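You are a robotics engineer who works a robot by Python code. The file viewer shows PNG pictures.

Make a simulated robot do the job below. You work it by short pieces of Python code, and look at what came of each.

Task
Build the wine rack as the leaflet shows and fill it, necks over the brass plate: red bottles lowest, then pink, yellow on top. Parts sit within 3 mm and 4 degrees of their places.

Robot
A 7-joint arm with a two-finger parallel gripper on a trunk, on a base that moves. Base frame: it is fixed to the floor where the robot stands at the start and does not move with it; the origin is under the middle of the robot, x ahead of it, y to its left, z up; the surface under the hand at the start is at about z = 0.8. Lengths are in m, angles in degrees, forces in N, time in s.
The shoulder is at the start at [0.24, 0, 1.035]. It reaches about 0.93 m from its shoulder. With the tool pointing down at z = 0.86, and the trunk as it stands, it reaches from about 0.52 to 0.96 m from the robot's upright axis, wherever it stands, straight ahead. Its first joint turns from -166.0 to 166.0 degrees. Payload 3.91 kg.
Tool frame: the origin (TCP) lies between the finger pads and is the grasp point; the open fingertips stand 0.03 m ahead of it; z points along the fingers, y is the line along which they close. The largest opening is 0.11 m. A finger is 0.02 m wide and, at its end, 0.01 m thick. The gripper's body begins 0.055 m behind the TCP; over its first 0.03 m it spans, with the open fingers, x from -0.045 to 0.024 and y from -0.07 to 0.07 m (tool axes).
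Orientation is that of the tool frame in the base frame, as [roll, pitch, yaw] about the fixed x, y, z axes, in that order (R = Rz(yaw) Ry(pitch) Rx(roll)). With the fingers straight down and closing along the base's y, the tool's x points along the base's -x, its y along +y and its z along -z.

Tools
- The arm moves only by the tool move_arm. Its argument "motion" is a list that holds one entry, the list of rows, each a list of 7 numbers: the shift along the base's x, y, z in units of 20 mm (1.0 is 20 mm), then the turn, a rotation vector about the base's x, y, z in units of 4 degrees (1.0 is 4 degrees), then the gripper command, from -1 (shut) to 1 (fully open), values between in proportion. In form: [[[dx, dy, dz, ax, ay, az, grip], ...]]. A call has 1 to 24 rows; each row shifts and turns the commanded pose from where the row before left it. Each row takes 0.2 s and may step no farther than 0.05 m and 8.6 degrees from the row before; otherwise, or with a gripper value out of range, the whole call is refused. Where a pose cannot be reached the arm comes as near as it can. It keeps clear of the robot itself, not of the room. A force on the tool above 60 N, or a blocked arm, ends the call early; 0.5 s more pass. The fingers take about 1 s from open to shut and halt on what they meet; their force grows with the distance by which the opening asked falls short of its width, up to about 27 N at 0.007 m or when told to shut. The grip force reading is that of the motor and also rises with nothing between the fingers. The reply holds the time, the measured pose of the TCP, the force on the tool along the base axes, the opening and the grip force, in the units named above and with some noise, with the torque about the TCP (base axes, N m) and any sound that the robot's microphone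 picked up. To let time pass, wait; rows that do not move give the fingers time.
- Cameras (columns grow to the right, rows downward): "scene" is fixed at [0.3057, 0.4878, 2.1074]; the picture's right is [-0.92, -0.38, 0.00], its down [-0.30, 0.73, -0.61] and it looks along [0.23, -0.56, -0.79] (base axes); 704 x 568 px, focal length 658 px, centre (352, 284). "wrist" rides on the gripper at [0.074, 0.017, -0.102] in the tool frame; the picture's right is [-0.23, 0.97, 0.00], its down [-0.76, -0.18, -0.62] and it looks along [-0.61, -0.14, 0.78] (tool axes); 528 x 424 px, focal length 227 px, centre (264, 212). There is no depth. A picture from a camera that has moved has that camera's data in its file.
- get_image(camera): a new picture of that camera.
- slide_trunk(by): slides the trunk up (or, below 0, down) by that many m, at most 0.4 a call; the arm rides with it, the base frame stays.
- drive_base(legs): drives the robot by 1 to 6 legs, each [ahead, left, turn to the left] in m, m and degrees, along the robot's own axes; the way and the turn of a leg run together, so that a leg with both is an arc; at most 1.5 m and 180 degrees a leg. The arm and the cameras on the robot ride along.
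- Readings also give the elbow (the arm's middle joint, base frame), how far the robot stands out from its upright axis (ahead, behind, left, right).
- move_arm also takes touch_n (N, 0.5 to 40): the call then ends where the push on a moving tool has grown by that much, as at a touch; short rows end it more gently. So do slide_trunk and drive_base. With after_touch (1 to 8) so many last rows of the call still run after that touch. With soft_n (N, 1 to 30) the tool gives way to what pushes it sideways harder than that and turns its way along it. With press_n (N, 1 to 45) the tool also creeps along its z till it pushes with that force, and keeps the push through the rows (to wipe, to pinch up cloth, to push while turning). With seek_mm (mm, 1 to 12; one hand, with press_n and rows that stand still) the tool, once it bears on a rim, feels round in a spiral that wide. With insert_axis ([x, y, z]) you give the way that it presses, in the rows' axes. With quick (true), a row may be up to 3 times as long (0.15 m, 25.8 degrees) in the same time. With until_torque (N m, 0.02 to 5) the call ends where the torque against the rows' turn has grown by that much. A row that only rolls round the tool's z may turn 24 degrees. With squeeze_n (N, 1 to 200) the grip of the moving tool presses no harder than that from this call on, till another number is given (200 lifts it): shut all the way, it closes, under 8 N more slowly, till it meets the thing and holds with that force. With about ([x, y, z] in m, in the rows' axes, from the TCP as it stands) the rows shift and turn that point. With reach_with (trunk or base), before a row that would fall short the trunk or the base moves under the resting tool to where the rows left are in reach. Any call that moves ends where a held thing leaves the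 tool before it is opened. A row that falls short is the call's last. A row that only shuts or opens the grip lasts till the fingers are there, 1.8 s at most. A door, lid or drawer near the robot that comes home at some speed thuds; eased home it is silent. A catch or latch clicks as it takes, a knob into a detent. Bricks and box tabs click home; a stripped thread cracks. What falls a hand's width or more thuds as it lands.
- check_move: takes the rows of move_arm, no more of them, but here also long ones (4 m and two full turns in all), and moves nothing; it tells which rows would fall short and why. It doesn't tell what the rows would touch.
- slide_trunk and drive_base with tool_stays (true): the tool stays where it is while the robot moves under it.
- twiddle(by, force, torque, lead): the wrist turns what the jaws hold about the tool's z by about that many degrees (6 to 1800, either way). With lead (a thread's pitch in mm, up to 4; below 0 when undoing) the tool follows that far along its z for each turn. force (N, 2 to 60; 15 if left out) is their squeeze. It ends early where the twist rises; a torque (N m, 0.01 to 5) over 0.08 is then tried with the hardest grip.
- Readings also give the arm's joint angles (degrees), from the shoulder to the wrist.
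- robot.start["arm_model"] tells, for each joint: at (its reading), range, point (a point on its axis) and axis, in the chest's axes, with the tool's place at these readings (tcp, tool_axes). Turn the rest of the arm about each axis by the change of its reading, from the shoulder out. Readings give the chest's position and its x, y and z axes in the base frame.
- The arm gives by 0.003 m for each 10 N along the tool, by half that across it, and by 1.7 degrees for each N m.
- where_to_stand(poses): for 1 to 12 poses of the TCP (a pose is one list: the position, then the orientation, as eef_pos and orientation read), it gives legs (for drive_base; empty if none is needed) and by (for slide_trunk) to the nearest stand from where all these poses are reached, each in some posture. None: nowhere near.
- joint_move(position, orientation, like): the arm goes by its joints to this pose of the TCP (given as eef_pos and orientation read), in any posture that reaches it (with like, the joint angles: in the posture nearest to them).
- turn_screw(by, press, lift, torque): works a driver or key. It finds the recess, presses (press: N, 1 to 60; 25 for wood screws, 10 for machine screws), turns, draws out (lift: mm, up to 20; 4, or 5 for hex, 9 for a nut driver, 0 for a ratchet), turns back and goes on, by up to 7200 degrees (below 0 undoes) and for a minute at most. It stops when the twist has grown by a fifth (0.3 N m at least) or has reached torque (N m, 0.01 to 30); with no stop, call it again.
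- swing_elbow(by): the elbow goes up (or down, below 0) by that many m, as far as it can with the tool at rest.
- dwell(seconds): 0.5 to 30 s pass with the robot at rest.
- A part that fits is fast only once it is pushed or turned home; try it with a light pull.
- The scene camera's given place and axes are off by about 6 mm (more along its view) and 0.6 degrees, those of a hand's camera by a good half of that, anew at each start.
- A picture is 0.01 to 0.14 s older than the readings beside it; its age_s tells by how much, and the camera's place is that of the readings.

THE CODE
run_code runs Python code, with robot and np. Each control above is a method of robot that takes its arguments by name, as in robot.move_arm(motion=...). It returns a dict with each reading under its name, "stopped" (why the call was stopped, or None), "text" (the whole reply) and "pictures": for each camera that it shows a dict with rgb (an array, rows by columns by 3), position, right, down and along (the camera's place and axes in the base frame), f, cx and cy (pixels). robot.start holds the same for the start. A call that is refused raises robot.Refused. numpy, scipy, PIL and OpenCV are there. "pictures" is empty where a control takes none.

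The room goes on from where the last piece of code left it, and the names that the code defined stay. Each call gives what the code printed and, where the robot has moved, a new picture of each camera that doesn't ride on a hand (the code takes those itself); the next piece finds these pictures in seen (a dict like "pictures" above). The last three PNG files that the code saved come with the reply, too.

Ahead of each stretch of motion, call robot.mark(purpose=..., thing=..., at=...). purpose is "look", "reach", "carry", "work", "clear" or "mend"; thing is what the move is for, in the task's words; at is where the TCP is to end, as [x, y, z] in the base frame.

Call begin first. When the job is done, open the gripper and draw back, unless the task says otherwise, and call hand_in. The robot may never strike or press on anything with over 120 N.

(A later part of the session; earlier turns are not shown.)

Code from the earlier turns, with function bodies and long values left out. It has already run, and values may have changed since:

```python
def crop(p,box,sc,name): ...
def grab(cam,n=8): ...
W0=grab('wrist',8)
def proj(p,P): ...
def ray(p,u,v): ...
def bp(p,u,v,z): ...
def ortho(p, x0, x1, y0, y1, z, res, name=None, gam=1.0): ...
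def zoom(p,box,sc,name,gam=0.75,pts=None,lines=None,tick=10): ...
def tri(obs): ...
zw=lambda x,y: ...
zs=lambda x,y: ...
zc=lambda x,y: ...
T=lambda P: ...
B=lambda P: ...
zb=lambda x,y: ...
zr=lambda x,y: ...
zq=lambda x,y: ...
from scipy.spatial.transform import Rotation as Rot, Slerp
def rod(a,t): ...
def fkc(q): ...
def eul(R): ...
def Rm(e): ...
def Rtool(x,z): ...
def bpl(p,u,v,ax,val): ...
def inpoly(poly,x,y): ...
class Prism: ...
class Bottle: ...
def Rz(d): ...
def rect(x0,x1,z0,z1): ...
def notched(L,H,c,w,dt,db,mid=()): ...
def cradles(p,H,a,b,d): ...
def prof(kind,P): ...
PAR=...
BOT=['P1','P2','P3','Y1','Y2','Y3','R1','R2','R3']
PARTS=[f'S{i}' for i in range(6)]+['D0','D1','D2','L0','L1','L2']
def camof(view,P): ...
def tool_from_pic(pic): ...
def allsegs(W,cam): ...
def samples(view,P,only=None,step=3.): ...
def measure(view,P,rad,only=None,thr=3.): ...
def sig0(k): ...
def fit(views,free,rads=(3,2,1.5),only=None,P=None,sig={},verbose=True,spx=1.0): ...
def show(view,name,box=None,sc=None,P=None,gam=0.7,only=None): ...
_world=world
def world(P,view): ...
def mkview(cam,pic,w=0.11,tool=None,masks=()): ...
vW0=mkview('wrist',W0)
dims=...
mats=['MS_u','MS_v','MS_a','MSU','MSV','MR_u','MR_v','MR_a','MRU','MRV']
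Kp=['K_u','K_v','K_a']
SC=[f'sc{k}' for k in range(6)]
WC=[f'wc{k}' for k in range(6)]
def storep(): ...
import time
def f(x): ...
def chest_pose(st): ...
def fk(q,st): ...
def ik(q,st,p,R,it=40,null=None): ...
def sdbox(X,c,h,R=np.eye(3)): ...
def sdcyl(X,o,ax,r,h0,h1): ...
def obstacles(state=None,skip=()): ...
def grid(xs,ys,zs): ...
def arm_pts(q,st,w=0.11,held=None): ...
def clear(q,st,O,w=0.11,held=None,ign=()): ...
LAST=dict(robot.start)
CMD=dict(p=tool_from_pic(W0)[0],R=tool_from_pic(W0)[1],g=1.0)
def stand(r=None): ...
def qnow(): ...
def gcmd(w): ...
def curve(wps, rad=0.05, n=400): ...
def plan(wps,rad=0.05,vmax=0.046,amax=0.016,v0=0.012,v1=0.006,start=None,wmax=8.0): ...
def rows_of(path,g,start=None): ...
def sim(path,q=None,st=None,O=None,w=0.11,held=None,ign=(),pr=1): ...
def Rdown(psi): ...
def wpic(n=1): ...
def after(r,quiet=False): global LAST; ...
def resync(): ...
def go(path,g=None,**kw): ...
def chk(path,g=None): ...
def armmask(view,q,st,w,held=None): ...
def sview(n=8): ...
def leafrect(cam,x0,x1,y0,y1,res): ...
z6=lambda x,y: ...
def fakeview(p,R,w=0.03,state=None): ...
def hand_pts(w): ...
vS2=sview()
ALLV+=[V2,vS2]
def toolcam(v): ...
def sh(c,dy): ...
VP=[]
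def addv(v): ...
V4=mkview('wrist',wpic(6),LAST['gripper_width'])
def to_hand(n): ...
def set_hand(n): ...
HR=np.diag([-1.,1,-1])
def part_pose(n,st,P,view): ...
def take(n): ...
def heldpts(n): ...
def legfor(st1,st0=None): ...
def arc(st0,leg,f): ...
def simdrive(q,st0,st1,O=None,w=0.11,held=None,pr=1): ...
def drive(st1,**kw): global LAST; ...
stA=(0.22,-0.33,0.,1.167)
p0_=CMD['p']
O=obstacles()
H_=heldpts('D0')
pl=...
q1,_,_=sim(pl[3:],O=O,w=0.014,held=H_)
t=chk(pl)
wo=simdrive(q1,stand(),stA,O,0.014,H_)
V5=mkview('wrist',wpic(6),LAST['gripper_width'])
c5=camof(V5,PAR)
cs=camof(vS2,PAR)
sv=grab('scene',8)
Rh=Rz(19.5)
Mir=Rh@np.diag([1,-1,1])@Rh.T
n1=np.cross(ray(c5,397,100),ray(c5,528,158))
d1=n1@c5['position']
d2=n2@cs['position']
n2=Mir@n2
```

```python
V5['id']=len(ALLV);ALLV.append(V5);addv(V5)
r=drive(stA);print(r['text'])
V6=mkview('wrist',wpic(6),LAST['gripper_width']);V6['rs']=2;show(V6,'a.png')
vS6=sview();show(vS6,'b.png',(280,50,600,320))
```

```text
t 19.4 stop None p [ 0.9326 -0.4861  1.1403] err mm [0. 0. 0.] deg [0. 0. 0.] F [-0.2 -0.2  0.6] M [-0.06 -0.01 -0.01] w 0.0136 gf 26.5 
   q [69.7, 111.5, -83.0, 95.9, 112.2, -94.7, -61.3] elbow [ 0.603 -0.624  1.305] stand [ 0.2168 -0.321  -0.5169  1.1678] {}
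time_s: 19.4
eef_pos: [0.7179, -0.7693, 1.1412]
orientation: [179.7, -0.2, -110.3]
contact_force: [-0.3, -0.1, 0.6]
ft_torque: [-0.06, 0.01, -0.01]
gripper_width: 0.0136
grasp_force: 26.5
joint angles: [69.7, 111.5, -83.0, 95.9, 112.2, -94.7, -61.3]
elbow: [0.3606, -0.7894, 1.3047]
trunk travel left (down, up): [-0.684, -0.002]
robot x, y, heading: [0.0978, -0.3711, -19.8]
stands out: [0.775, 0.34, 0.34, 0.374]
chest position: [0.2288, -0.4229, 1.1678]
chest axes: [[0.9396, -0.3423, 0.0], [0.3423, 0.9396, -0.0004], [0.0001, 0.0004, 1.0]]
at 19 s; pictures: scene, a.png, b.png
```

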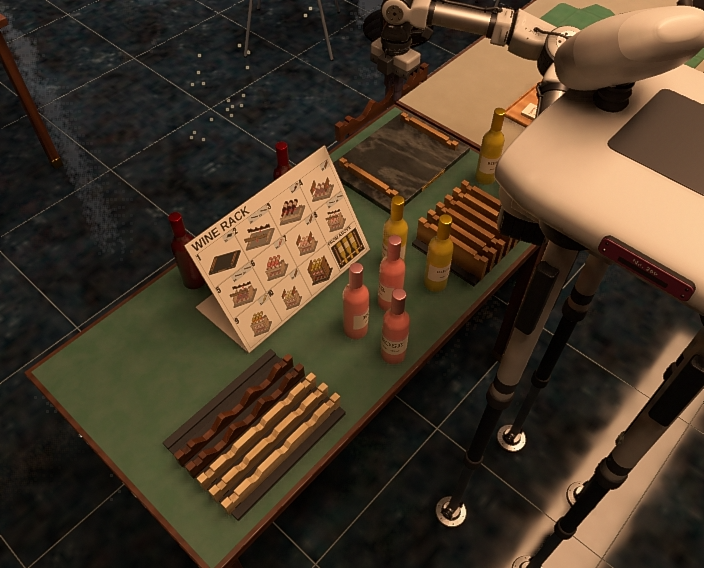

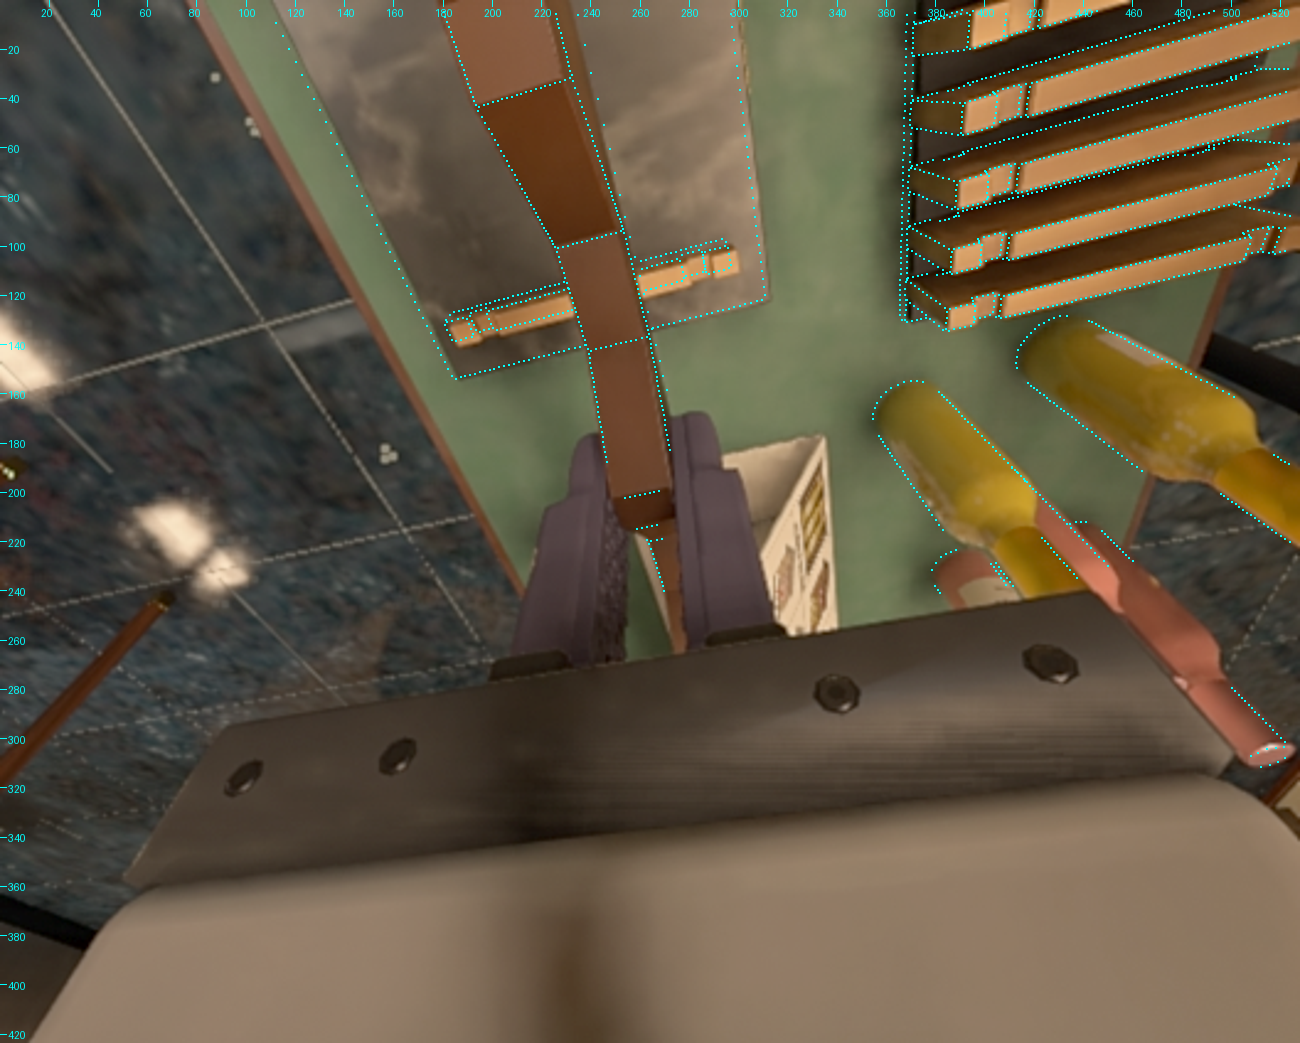

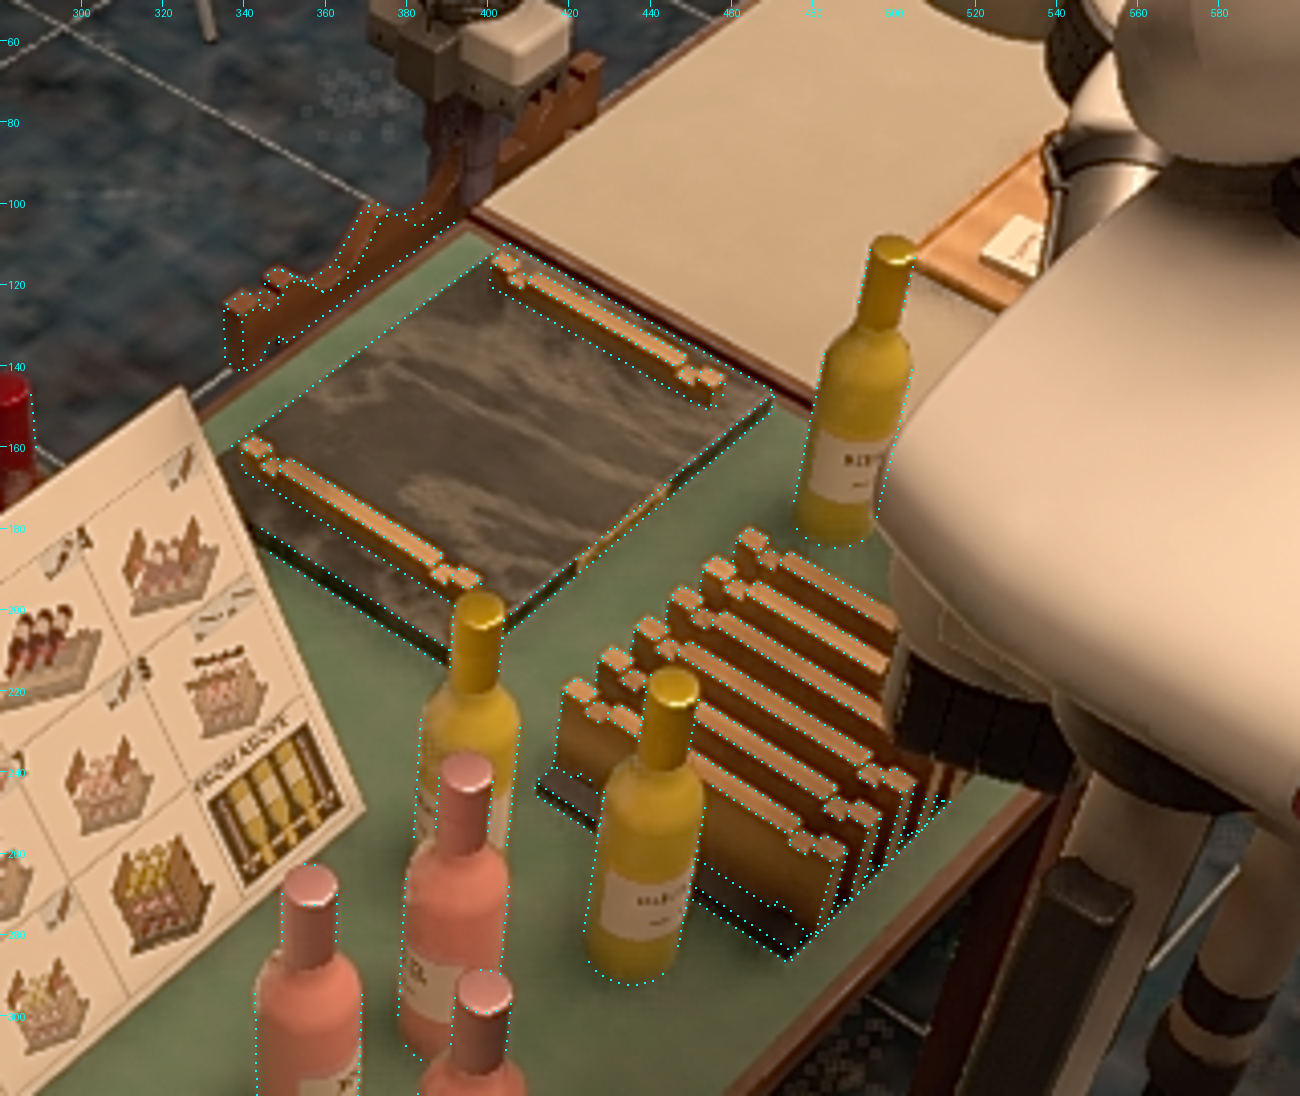

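```python
_world0=_world
def _world(P,view):
    W=_world0(P,view)
    for s in W:
        if s.name in('MS','MR'): s.prof[2:,1]=P['mh']
    return W
PAR.update(mh=0.0195,lH=0.028,K_u=0.9805,K_v=-0.589,MR_u=0.6755,MR_v=0.254,MS_u=0.6535,MS_v=-0.487,MSU=0.192,MSV=0.232,MRU=0.232,MRV=0.306)
ROBM=[(495,165),(545,95),(560,0),(704,0),(704,568),(430,568),(497,230)]
vS6['masks'].append(ROBM)
for v in (V6,vS6): v['id']=len(ALLV);ALLV.append(v)
addv(V6)
HP=lambda n:['h'+n+s for s in('_x','_y','_z','_rx','_ry','_rz')]
def allfree(): return SC+WC+['zt','mh']+dims+mats+Kp+[n+s for n in PARTS for s in('_u','_v','_a')]+[n+s for n in BOT for s in('_u','_v')]+VP
t0=time.time()
fit(ALLV,allfree()+HP('D0'),rads=(2,1.5,1.,1.),sig=dict(mt=0.003));print(time.time()-t0)
print(np.array([PAR[k] for k in VP]).reshape(-1,6))
show(V6,'a.png',(100,0,528,260));show(vS6,'b.png',(320,50,520,300))
```

```text
n [1886, 1384, 1501, 1377, 1242, 1849, 837, 936, 645, 1213, 1776] med|e| [0.13, 0.22, 0.12, 0.19, 0.17, 0.13, 0.21, 0.19, 0.25, 0.2, 0.13]
sc0=0.0020±0.0013, sc1=-0.0025±0.0020, sc2=-0.0015±0.0023, sc3=-0.3751±0.0412, sc4=0.0057±0.0464, sc5=-0.0630±0.0321, wc0=-0.0000±0.0004, wc1=-0.0021±0.0018, wc2=-0.0007±0.0022, wc3=0.2417±0.0366, wc4=-0.0604±0.0350, wc5=0.5699±0.0381, zt=0.8023±0.0028, mh=0.0125±0.0003, th=0.0141±0.0000, nw=0.0156±0.0002, nd=0.0080±0.0002, sL=0.2046±0.0003, sH=0.0742±0.0005, sc=0.0776±0.0001, lH=0.0218±0.0003, pt=0.0182±0.0004, rL=0.3200±0.0004, rc=0.1350±0.0001, bp=0.0801±0.0001, dH=0.0427±0.0005, da=0.0355±0.0001, db=0.0111±0.0000, dd=0.0246±0.0001, gH=0.0428±0.0005, ga=0.0150±0.0001, gb=0.0050±0.0001, gd=0.0100±0.0001, br=0.0289±0.0001, bn=0.0142±0.0001, bH=0.2341±0.0005, pU=0.2489±0.0004, pV=0.3501±0.0005, mt=0.0058±0.0005, MS_u=0.6523±0.0004, MS_v=-0.4864±0.0007, MS_a=-0.3017±0.1088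, MSU=0.1994±0.0004, MSV=0.2346±0.0013, MR_u=0.6759±0.0004, MR_v=0.2531±0.0004, MR_a=-0.2901±0.0569, MRU=0.2348±0.0002, MRV=0.3097±0.0005, K_u=0.9796±0.0005, K_v=-0.5917±0.0005, K_a=-0.2464±0.0773, S0_u=0.6525±0.0004, S0_v=-0.3971±0.0004, S0_a=-0.2919±0.1019, S1_u=0.6524±0.0004, S1_v=-0.4329±0.0004, S1_a=-0.3249±0.1019, S2_u=0.6523±0.0004, S2_v=-0.4690±0.0004, S2_a=-0.3224±0.1084, S3_u=0.6522±0.0005, S3_v=-0.5050±0.0004, S3_a=-0.3210±0.1177, S4_u=0.6519±0.0005, S4_v=-0.5410±0.0004, S4_a=-0.2811±0.1270, S5_u=0.6518±0.0005, S5_v=-0.5770±0.0005, S5_a=-0.2965±0.1555, D0_u=0.7658±0.0004, D0_v=0.2527±0.0004, D0_a=-0.2443±0.0604, D1_u=0.7299±0.0003, D1_v=0.2528±0.0004, D1_a=-0.3309±0.0618, D2_u=0.6938±0.0003, D2_v=0.2530±0.0004, D2_a=-0.3071±0.0533, L0_u=0.5860±0.0003, L0_v=0.2534±0.0004, L0_a=-0.2698±0.0623, L1_u=0.6219±0.0003, L1_v=0.2532±0.0004, L1_a=-0.2827±0.0554, L2_u=0.6579±0.0003, L2_v=0.2531±0.0004, L2_a=-0.2640±0.0540, P1_u=0.5784±0.0004, P1_v=-0.0859±0.0005, P2_u=0.6877±0.0004, P2_v=-0.0780±0.0004, P3_u=0.6774±0.0004, P3_v=-0.1912±0.0004, Y1_u=0.6326±0.0004, Y1_v=-0.3134±0.0004, Y2_u=0.7481±0.0005, Y2_v=-0.2874±0.0005, Y3_u=0.7565±0.0008, Y3_v=-0.7048±0.0010, R1_u=0.6572±0.0006, R1_v=-0.7228±0.0008, R2_u=1.0743±0.0075, R2_v=-0.2383±0.0063, R3_u=1.0822±0.0012, R3_v=0.0826±0.0008, hD0_x=-0.0373±0.0005, hD0_y=-0.0005±0.0004, hD0_z=0.0415±0.0028, hD0_rx=-0.1125±0.1970, hD0_ry=-0.9302±0.3153, hD0_rz=-0.1471±0.1085
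38.34380388259888
[[ 0.0001  0.0002 -0.0002  0.0057  0.0046  0.0463]
 [-0.     -0.0001  0.0002  0.0113  0.0159 -0.002 ]
 [ 0.0002 -0.0001  0.0001 -0.0078 -0.0089 -0.0688]
 [-0.      0.0001  0.0002  0.0263  0.011   0.0656]
 [-0.0003 -0.0001 -0.0003 -0.0231  0.0034 -0.0173]
 [ 0.      0.      0.      0.0262 -0.0064 -0.005 ]
 [ 0.0001  0.0001  0.0001 -0.0083 -0.0068 -0.0285]]
at 19 s; pictures: a.png, b.png
```

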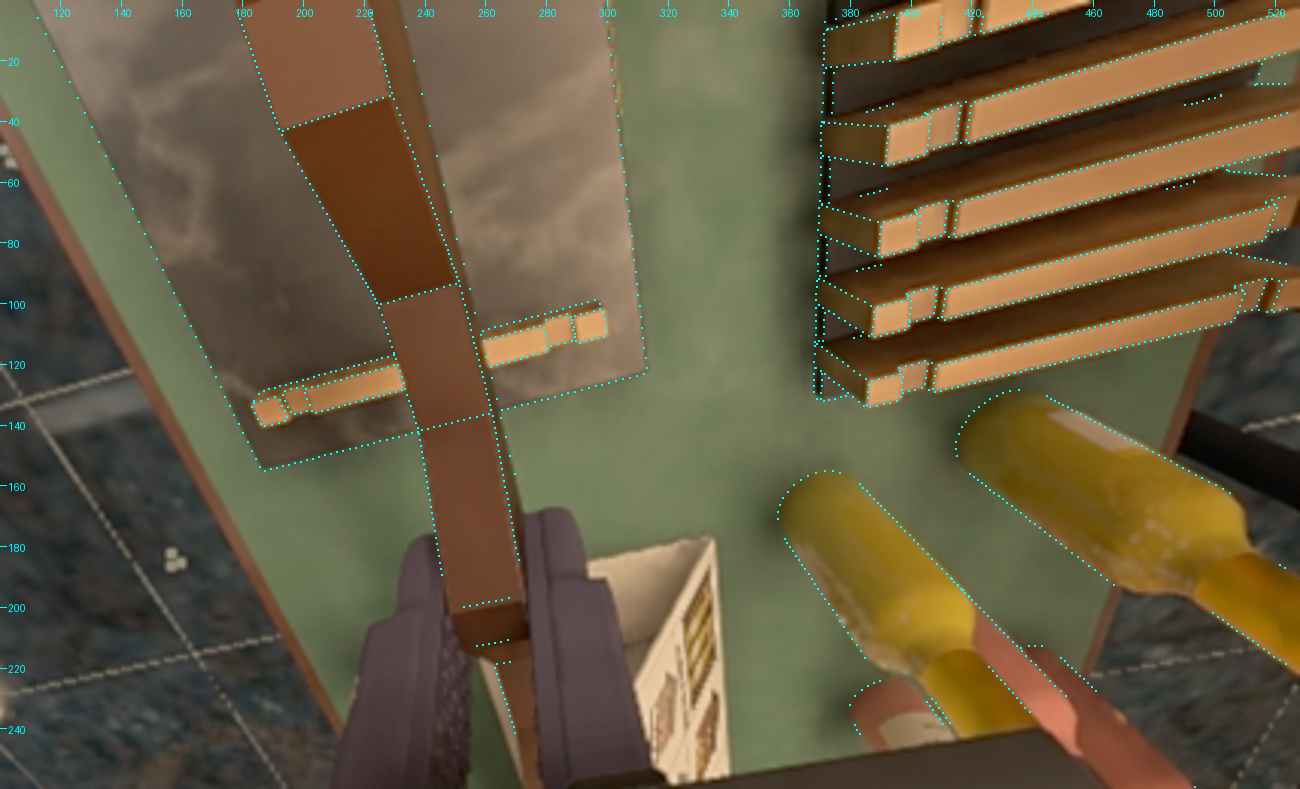

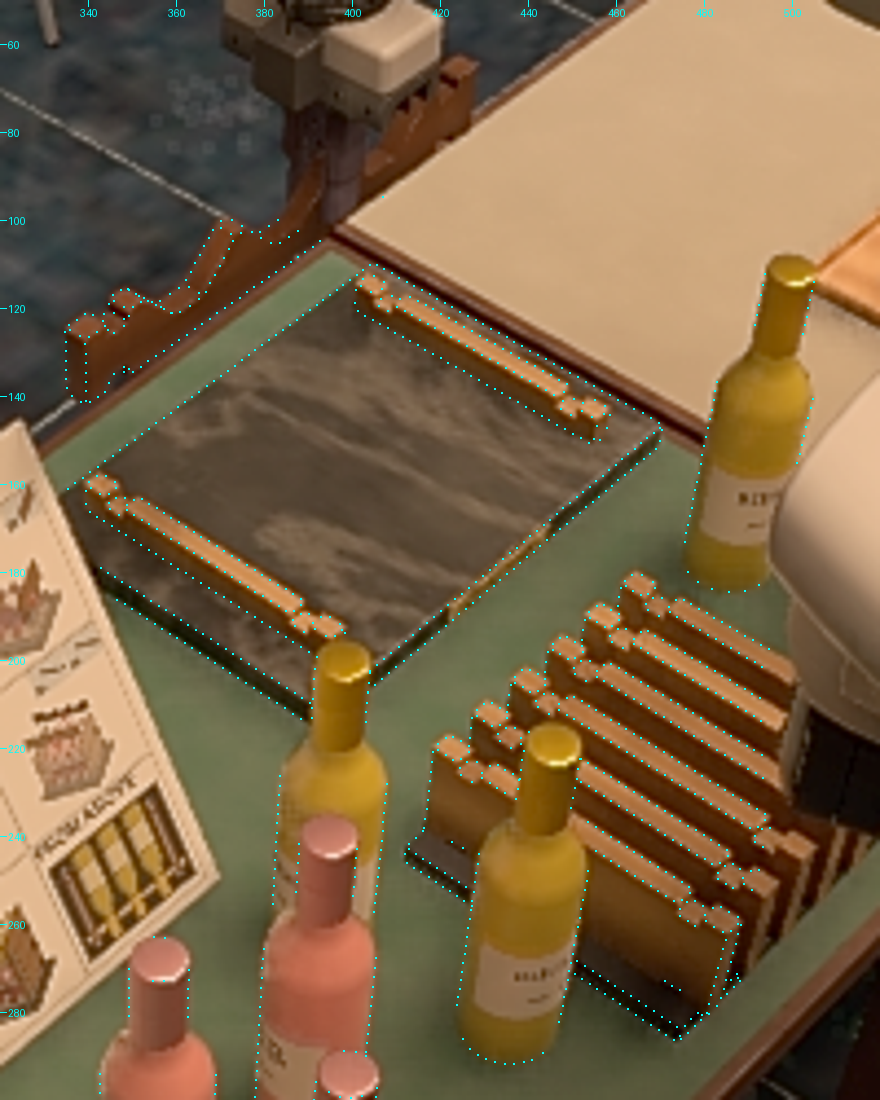

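```python
def hand_rel(n):
    h='h'+n;return Rot.from_rotvec(np.radians([PAR[h+'_rx'],PAR[h+'_ry'],PAR[h+'_rz']])).as_matrix()@HR,np.array([PAR[h+'_x'],PAR[h+'_y'],PAR[h+'_z']])
def tool_for(n,o,yaw):
    Rl,ol=hand_rel(n);R=Rz(yaw+(0 if n[0]=='S' else 90))@Rl.T;return np.array(o)-R@ol,R
def part_now(n,tool=None):
    p,R=tool or tool_from_pic(wpic());Rl,ol=hand_rel(n);Rp=R@Rl@Rz(0 if n[0]=='S' else -90)
    return p+R@ol,np.degrees(Rot.from_matrix(Rp).as_rotvec())
def Kpt(du,dv): return np.array([PAR['K_u'],PAR['K_v'],0])+Rz(PAR['K_a'])@[du,dv,0]
def zrail(t): return PAR['zt']+PAR['pt']+PAR['lH']-0.016+t*(PAR['dH']+PAR['sH']-0.032)
def wview(n=6,keep=True):
    v=mkview('wrist',wpic(n),LAST['gripper_width']);v['rs']=2
    if keep: v['id']=len(ALLV);ALLV.append(v);addv(v)
    return v
def vp(v): return [f"v{v['id']}_{k}" for k in range(6)]
tgt=Kpt(PAR['sc'],0)+[0,0,zrail(0)]
pT,RTg=tool_for('D0',tgt,PAR['K_a']);print(tgt,pT,eul(RTg))
ph=plan([(pT+[-0.03,0.015,0.24],RTg),(pT+[0,0,0.10],RTg)],rad=0.08);q2,wo,_=sim(ph,w=0.014,held=heldpts('D0'));t=chk(ph)
assert 'every row' in t and wo[0]>0.03
r=go(ph)
V7=wview();vS7=sview();vS7['masks'].append(ROBM);vS7['id']=len(ALLV);ALLV.append(vS7)
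fit(ALLV,SC+WC+['zt','pt','lH','pU','pV','sc','rc']+Kp+HP('D0')+vp(V6)+vp(V7),rads=(1.5,1.,1.))
show(V7,'a.png');show(vS7,'b.png',(320,30,520,230))
```

```text
[ 1.0572 -0.5921  0.8264] [ 1.0564 -0.6287  0.8685] [-179.88630767350233, -0.9300577722785375, -90.39438664935693]
10 rows; worst (0.04, 'held', 'leaf', 1) err 0.0 maxdq 9 end q [ 54.  95. -98.  55.  97. -86. -89.] elbow [ 0.696 -0.593  1.192]
check: every row is in reach
t 22.6 stop None p [ 1.0571 -0.6279  0.9711] err mm [0.7 0.8 2.6] deg [0.07 0.18 0.06] F [ 0.3  1.  -0.9] M [-0.03 -0.   -0.03] w 0.0136 gf 26.6 
   q [53.0, 94.3, -97.2, 54.1, 96.8, -86.8, -89.5] elbow [ 0.697 -0.59   1.194] stand [ 0.2175 -0.3215 -0.5296  1.1699] {"joints allow a turn about the tool's z of": [260.0, -80.0]}
n [1888, 1384, 1499, 1376, 1240, 1851, 837, 937, 639, 1205, 1781, 596, 1752] med|e| [0.13, 0.22, 0.13, 0.19, 0.17, 0.13, 0.2, 0.18, 0.24, 0.2, 0.13, 0.27, 0.13]
sc0=0.0021±0.0008, sc1=-0.0023±0.0018, sc2=-0.0013±0.0022, sc3=-0.3747±0.0270, sc4=0.0014±0.0285, sc5=-0.0607±0.0154, wc0=-0.0000±0.0000, wc1=-0.0023±0.0017, wc2=-0.0004±0.0021, wc3=0.2413±0.0107, wc4=-0.0619±0.0077, wc5=0.5675±0.0091, zt=0.8020±0.0027, pt=0.0188±0.0002, lH=0.0220±0.0003, pU=0.2486±0.0003, pV=0.3495±0.0004, sc=0.0776±0.0001, rc=0.1349±0.0001, K_u=0.9793±0.0002, K_v=-0.5912±0.0001, K_a=-0.2336±0.0531, hD0_x=-0.0375±0.0002, hD0_y=-0.0005±0.0001, hD0_z=0.0422±0.0027, hD0_rx=-0.1549±0.1635, hD0_ry=-1.1159±0.2410, hD0_rz=-0.1908±0.0865
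at 23 s; pictures: scene, a.png, b.png
```

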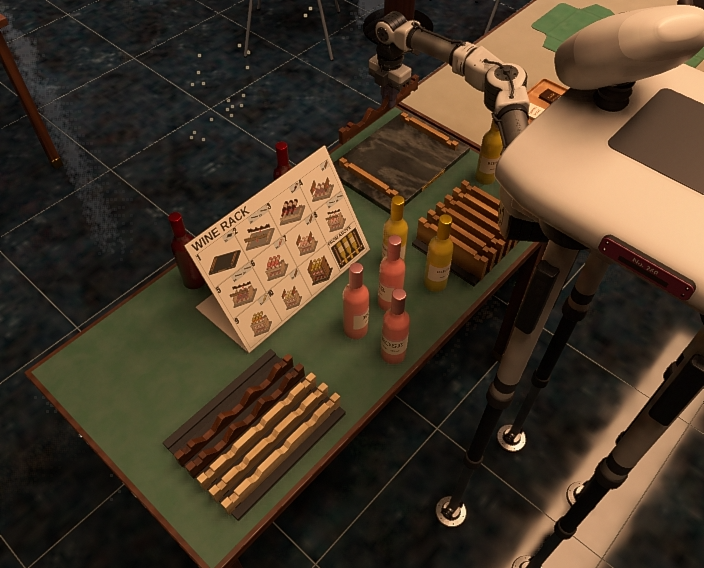

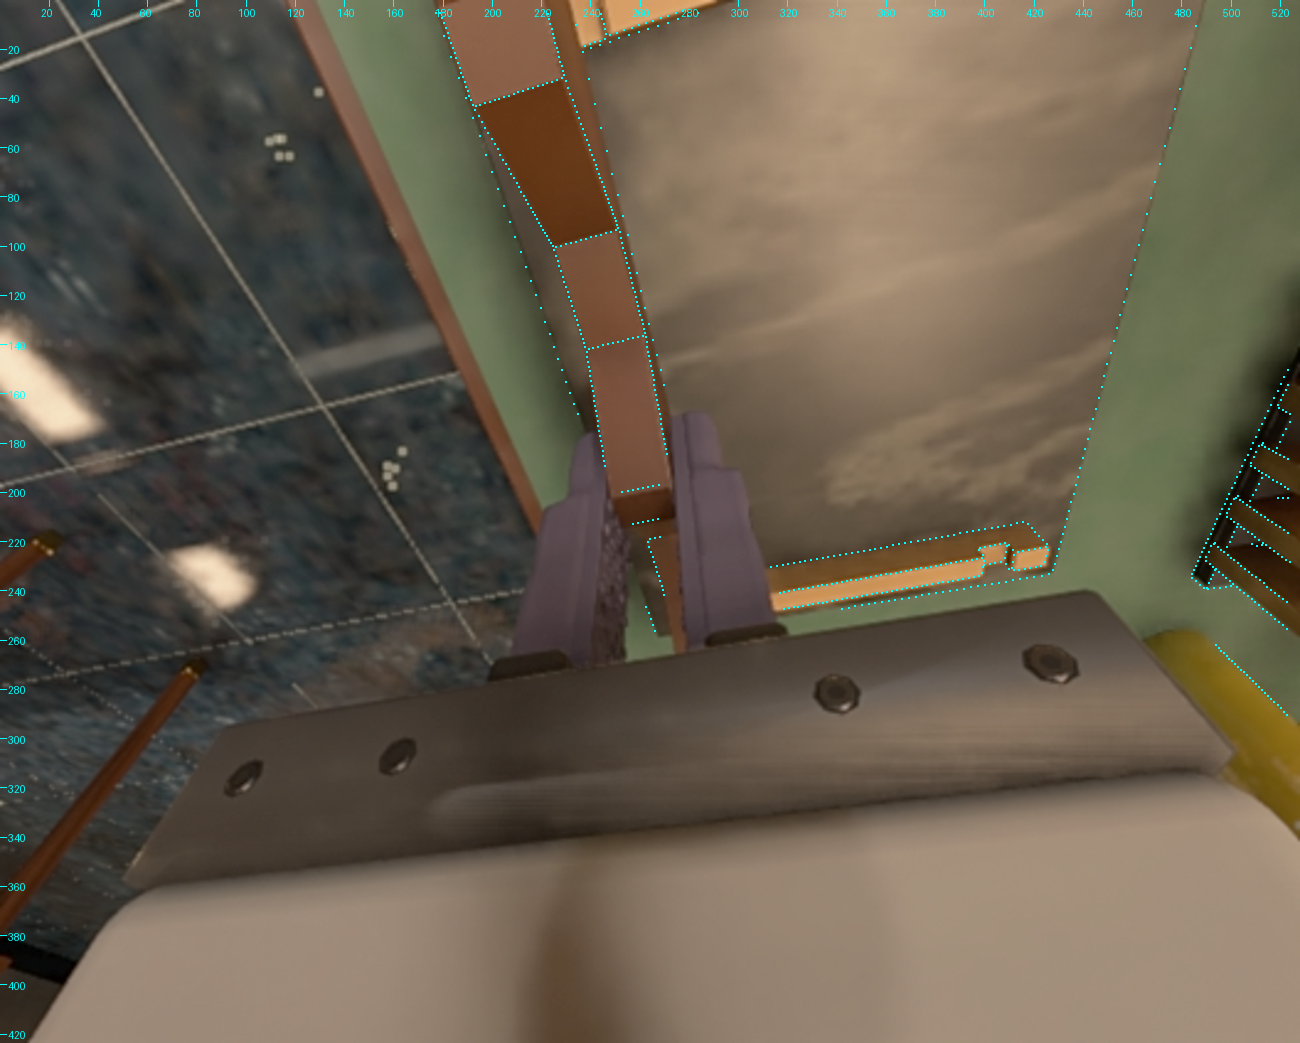

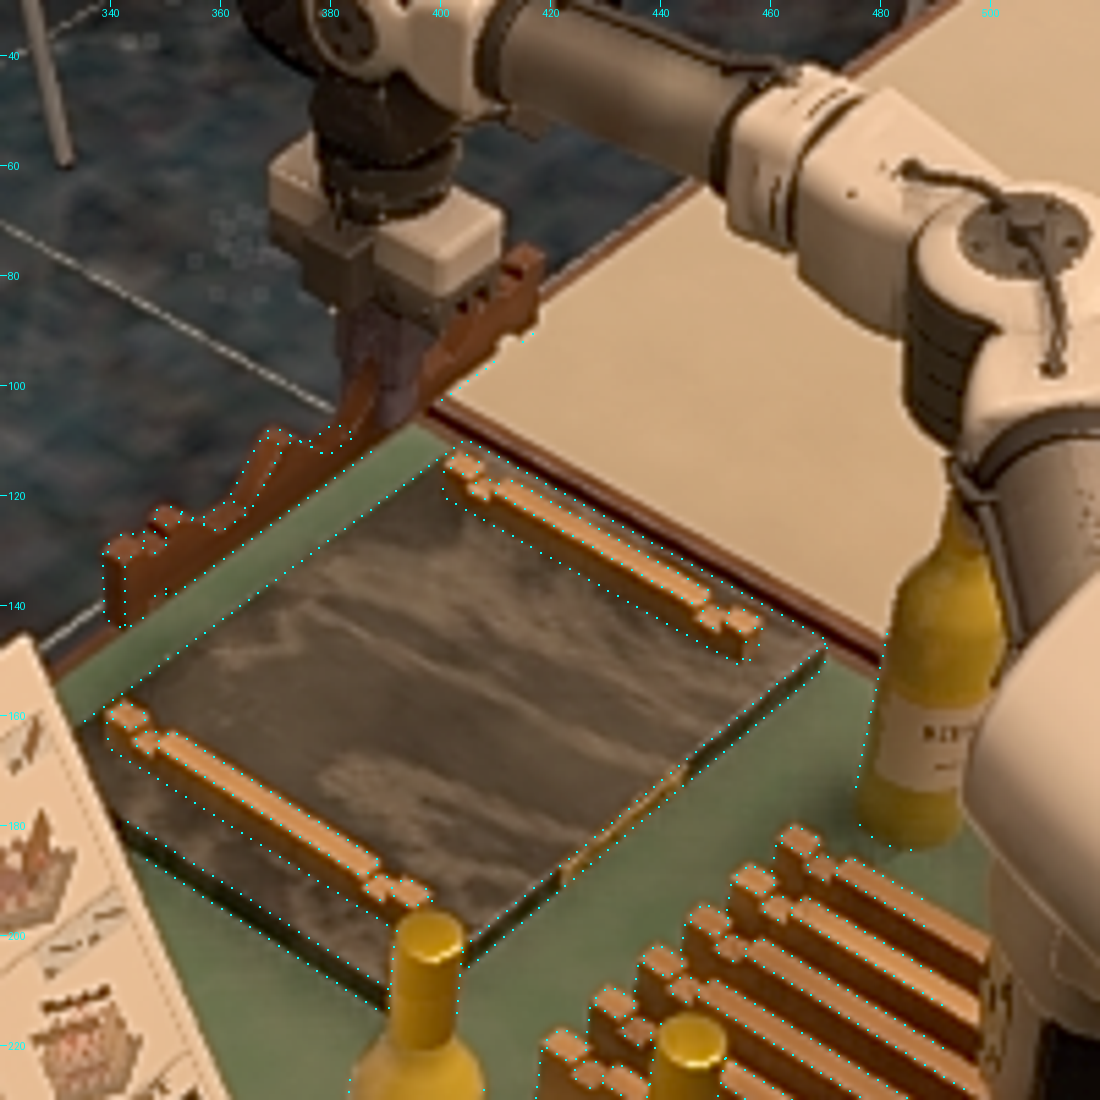

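```python
for vs,nm in (([V5,V6,V7],'wrist'),([vS6,vS7],'scene'),([V5,V6,V7,vS6,vS7],'both')):
    Q=dict(PAR);Q.update(hD0_ry=0.,hD0_rx=0.,hD0_z=0.040,hD0_x=-0.0373)
    print(nm);fit(vs,HP('D0'),rads=(1.5,1.,0.8),P=Q,only=['D0'],sig=dict(hD0_x=0.002,hD0_y=0.001,hD0_z=0.002))
show(vS7,'a.png',(330,60,430,160),P=Q,gam=0.5);show(V7,'b.png',(150,0,330,270),P=Q,gam=0.5)
Q2=dict(PAR);fit([V4],['D0_u','D0_v','D0_a','mt'],P=Q2,only=['D0'])
```

```text
wrist
n [182, 176, 185] med|e| [0.26, 0.19, 0.25]
hD0_x=-0.0376±0.0002, hD0_y=-0.0005±0.0001, hD0_z=0.0419±0.0004, hD0_rx=-0.1778±0.1759, hD0_ry=-1.3703±0.3462, hD0_rz=-0.2037±0.0979
scene
n [72, 68] med|e| [0.26, 0.18]
hD0_x=-0.0373±0.0015, hD0_y=-0.0003±0.0008, hD0_z=0.0405±0.0012, hD0_rx=-0.1583±1.2856, hD0_ry=-0.0641±0.7116, hD0_rz=-0.1531±0.6361
both
n [186, 181, 186, 71, 72] med|e| [0.26, 0.2, 0.3, 0.3, 0.22]
hD0_x=-0.0374±0.0002, hD0_y=-0.0005±0.0001, hD0_z=0.0420±0.0003, hD0_rx=-0.1201±0.1673, hD0_ry=-1.0021±0.2545, hD0_rz=-0.1672±0.0889
n [211] med|e| [0.2]
D0_u=0.7658±0.0002, D0_v=0.2527±0.0001, D0_a=-0.2104±0.0923, mt=0.0059±0.0003
at 23 s; pictures: a.png, b.png
```

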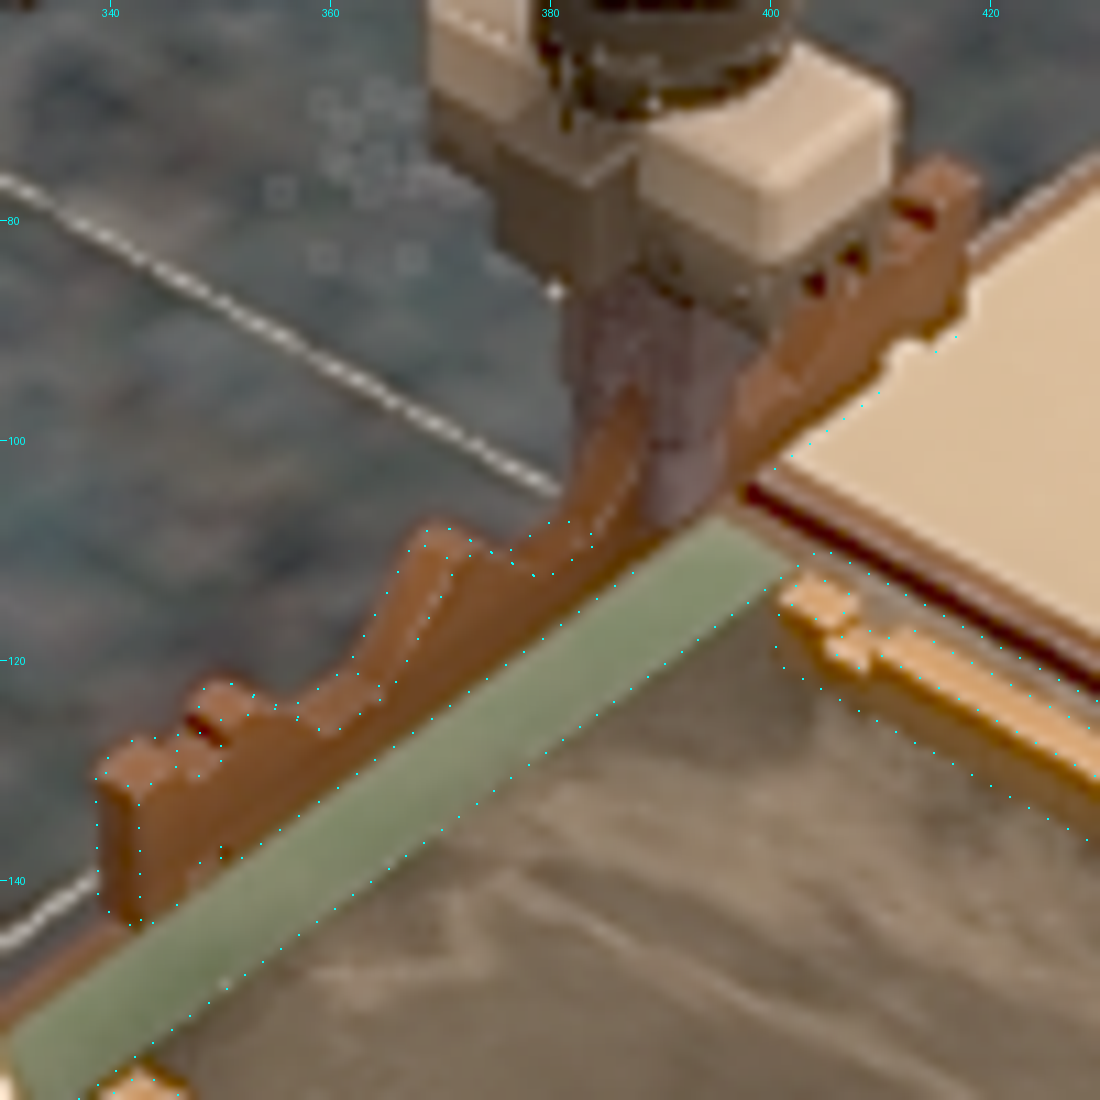

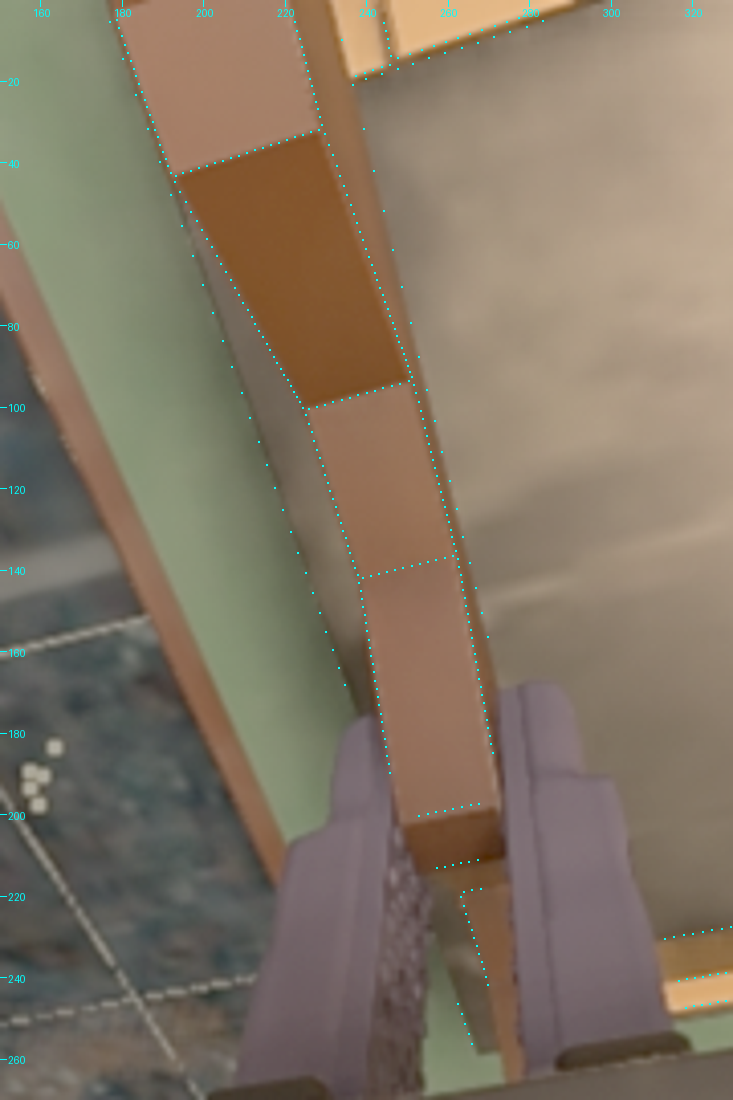

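```python
top=PAR['mt']+PAR['dH'];d=PAR['dH']-0.040
for k in('dH','gH','sH'): PAR[k]-=d
PAR['mt']+=d;PAR.update(hD0_ry=0.,hD0_rx=0.,hD0_z=0.0372,hD0_x=-0.0373)
fit([V5,V6,V7,vS6,vS7],HP('D0')+['dH'],rads=(1.5,1.,0.8),only=['D0'],sig=dict(hD0_x=0.002,hD0_y=0.001,hD0_z=0.002))
show(vS7,'a.png',(330,60,430,160),gam=0.5);show(V7,'b.png',(150,0,330,270),gam=0.5)
print({k:round(PAR[k],4) for k in('dH','gH','sH','mt','zt')})
```

```text
n [190, 184, 186, 70, 69] med|e| [0.27, 0.21, 0.3, 0.31, 0.31]
hD0_x=-0.0373±0.0002, hD0_y=-0.0004±0.0001, hD0_z=0.0394±0.0013, hD0_rx=-0.3486±0.2170, hD0_ry=-0.8842±0.2659, hD0_rz=-0.1096±0.0950, dH=0.0402±0.0013
{'dH': 0.0402, 'gH': 0.0402, 'sH': 0.0715, 'mt': 0.0085, 'zt': 0.802}
at 23 s; pictures: a.png, b.png
```

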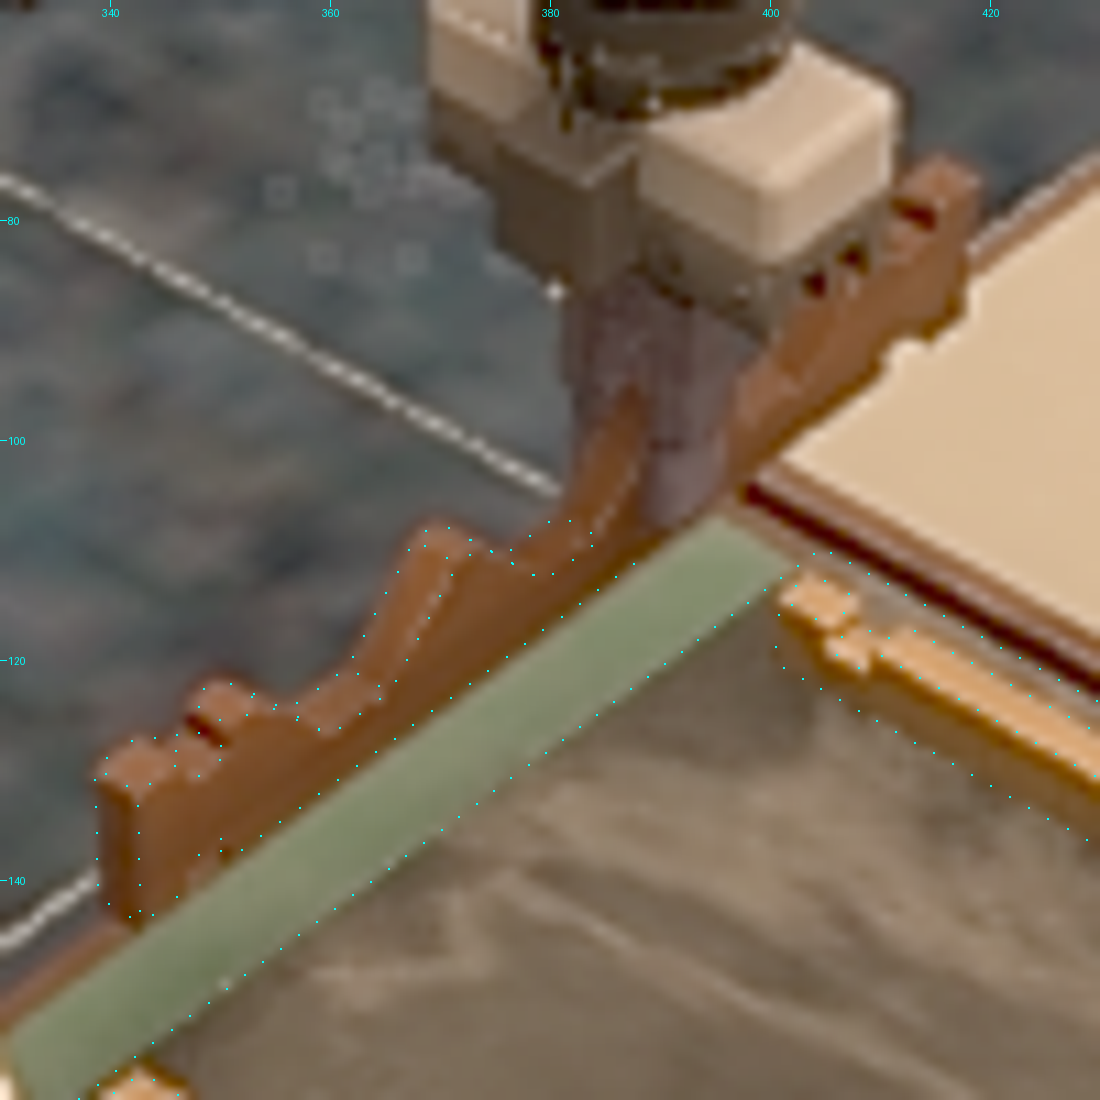

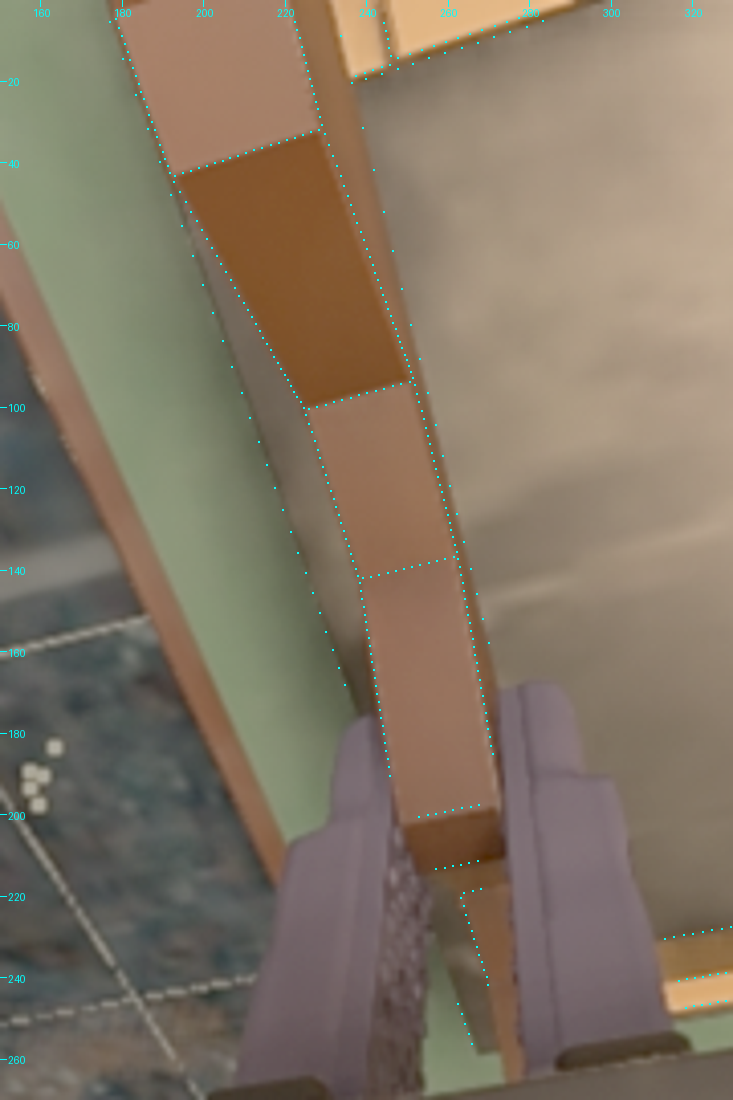

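```python
Vx=dict(V4);Vx['state']=dict(V4['state'],D0='hand');Q=dict(PAR);Q.update(hD0_ry=0,hD0_x=-0.0367,hD0_y=-0.0009,hD0_z=0.0365)
fit([Vx],HP('D0'),rads=(1.5,1.,0.8),only=['D0'],P=Q)
Rp,o=part_pose('D0','store',PAR,None);print('true',V4['R'].T@(o-V4['p']),np.degrees(Rot.from_matrix(V4['R'].T@Rp@HR.T).as_rotvec()))
for v in (V5,V6,V7):
    Q=dict(PAR);Q.update(hD0_ry=0,hD0_z=0.038);fit([v],HP('D0'),rads=(1.5,1.,0.8),only=['D0'],P=Q)
    Q=dict(PAR);Q.update(hD0_ry=0,hD0_z=0.038,hD0_rx=0);fit([v],['hD0_x','hD0_y','hD0_z','hD0_rz'],rads=(1.5,1.,0.8),only=['D0'],P=Q)
show(V7,'a.png',(150,0,330,270),P=Q,gam=0.5);show(V4,'b.png',(150,0,330,270),gam=0.5)
```

```text
n [210] med|e| [0.19]
hD0_x=-0.0369±0.0003, hD0_y=-0.0006±0.0002, hD0_z=0.0366±0.0004, hD0_rx=-0.1604±0.3787, hD0_ry=-0.7689±0.4234, hD0_rz=-0.1785±0.1436
true [-0.0365 -0.0007  0.0364] [-0.0491  0.0076 -0.0312]
n [185] med|e| [0.26]
hD0_x=-0.0373±0.0003, hD0_y=-0.0003±0.0002, hD0_z=0.0392±0.0006, hD0_rx=-0.4259±0.2919, hD0_ry=-0.8869±0.5330, hD0_rz=-0.1145±0.1584
n [174] med|e| [0.22]
hD0_x=-0.0367±0.0001, hD0_y=-0.0004±0.0002, hD0_z=0.0389±0.0005, hD0_rz=0.0764±0.1305
n [185] med|e| [0.18]
hD0_x=-0.0370±0.0003, hD0_y=-0.0003±0.0002, hD0_z=0.0390±0.0007, hD0_rx=-0.3662±0.2733, hD0_ry=-0.4270±0.5638, hD0_rz=-0.0754±0.1423
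n [180] med|e| [0.2]
hD0_x=-0.0367±0.0001, hD0_y=-0.0004±0.0002, hD0_z=0.0388±0.0004, hD0_rz=-0.0322±0.1173
n [188] med|e| [0.23]
hD0_x=-0.0366±0.0003, hD0_y=-0.0004±0.0002, hD0_z=0.0392±0.0005, hD0_rx=-0.3346±0.3126, hD0_ry=0.1752±0.5270, hD0_rz=-0.0454±0.1746
n [186] med|e| [0.31]
hD0_x=-0.0367±0.0001, hD0_y=-0.0004±0.0002, hD0_z=0.0391±0.0004, hD0_rz=-0.1683±0.1339
at 23 s; pictures: a.png, b.png
```

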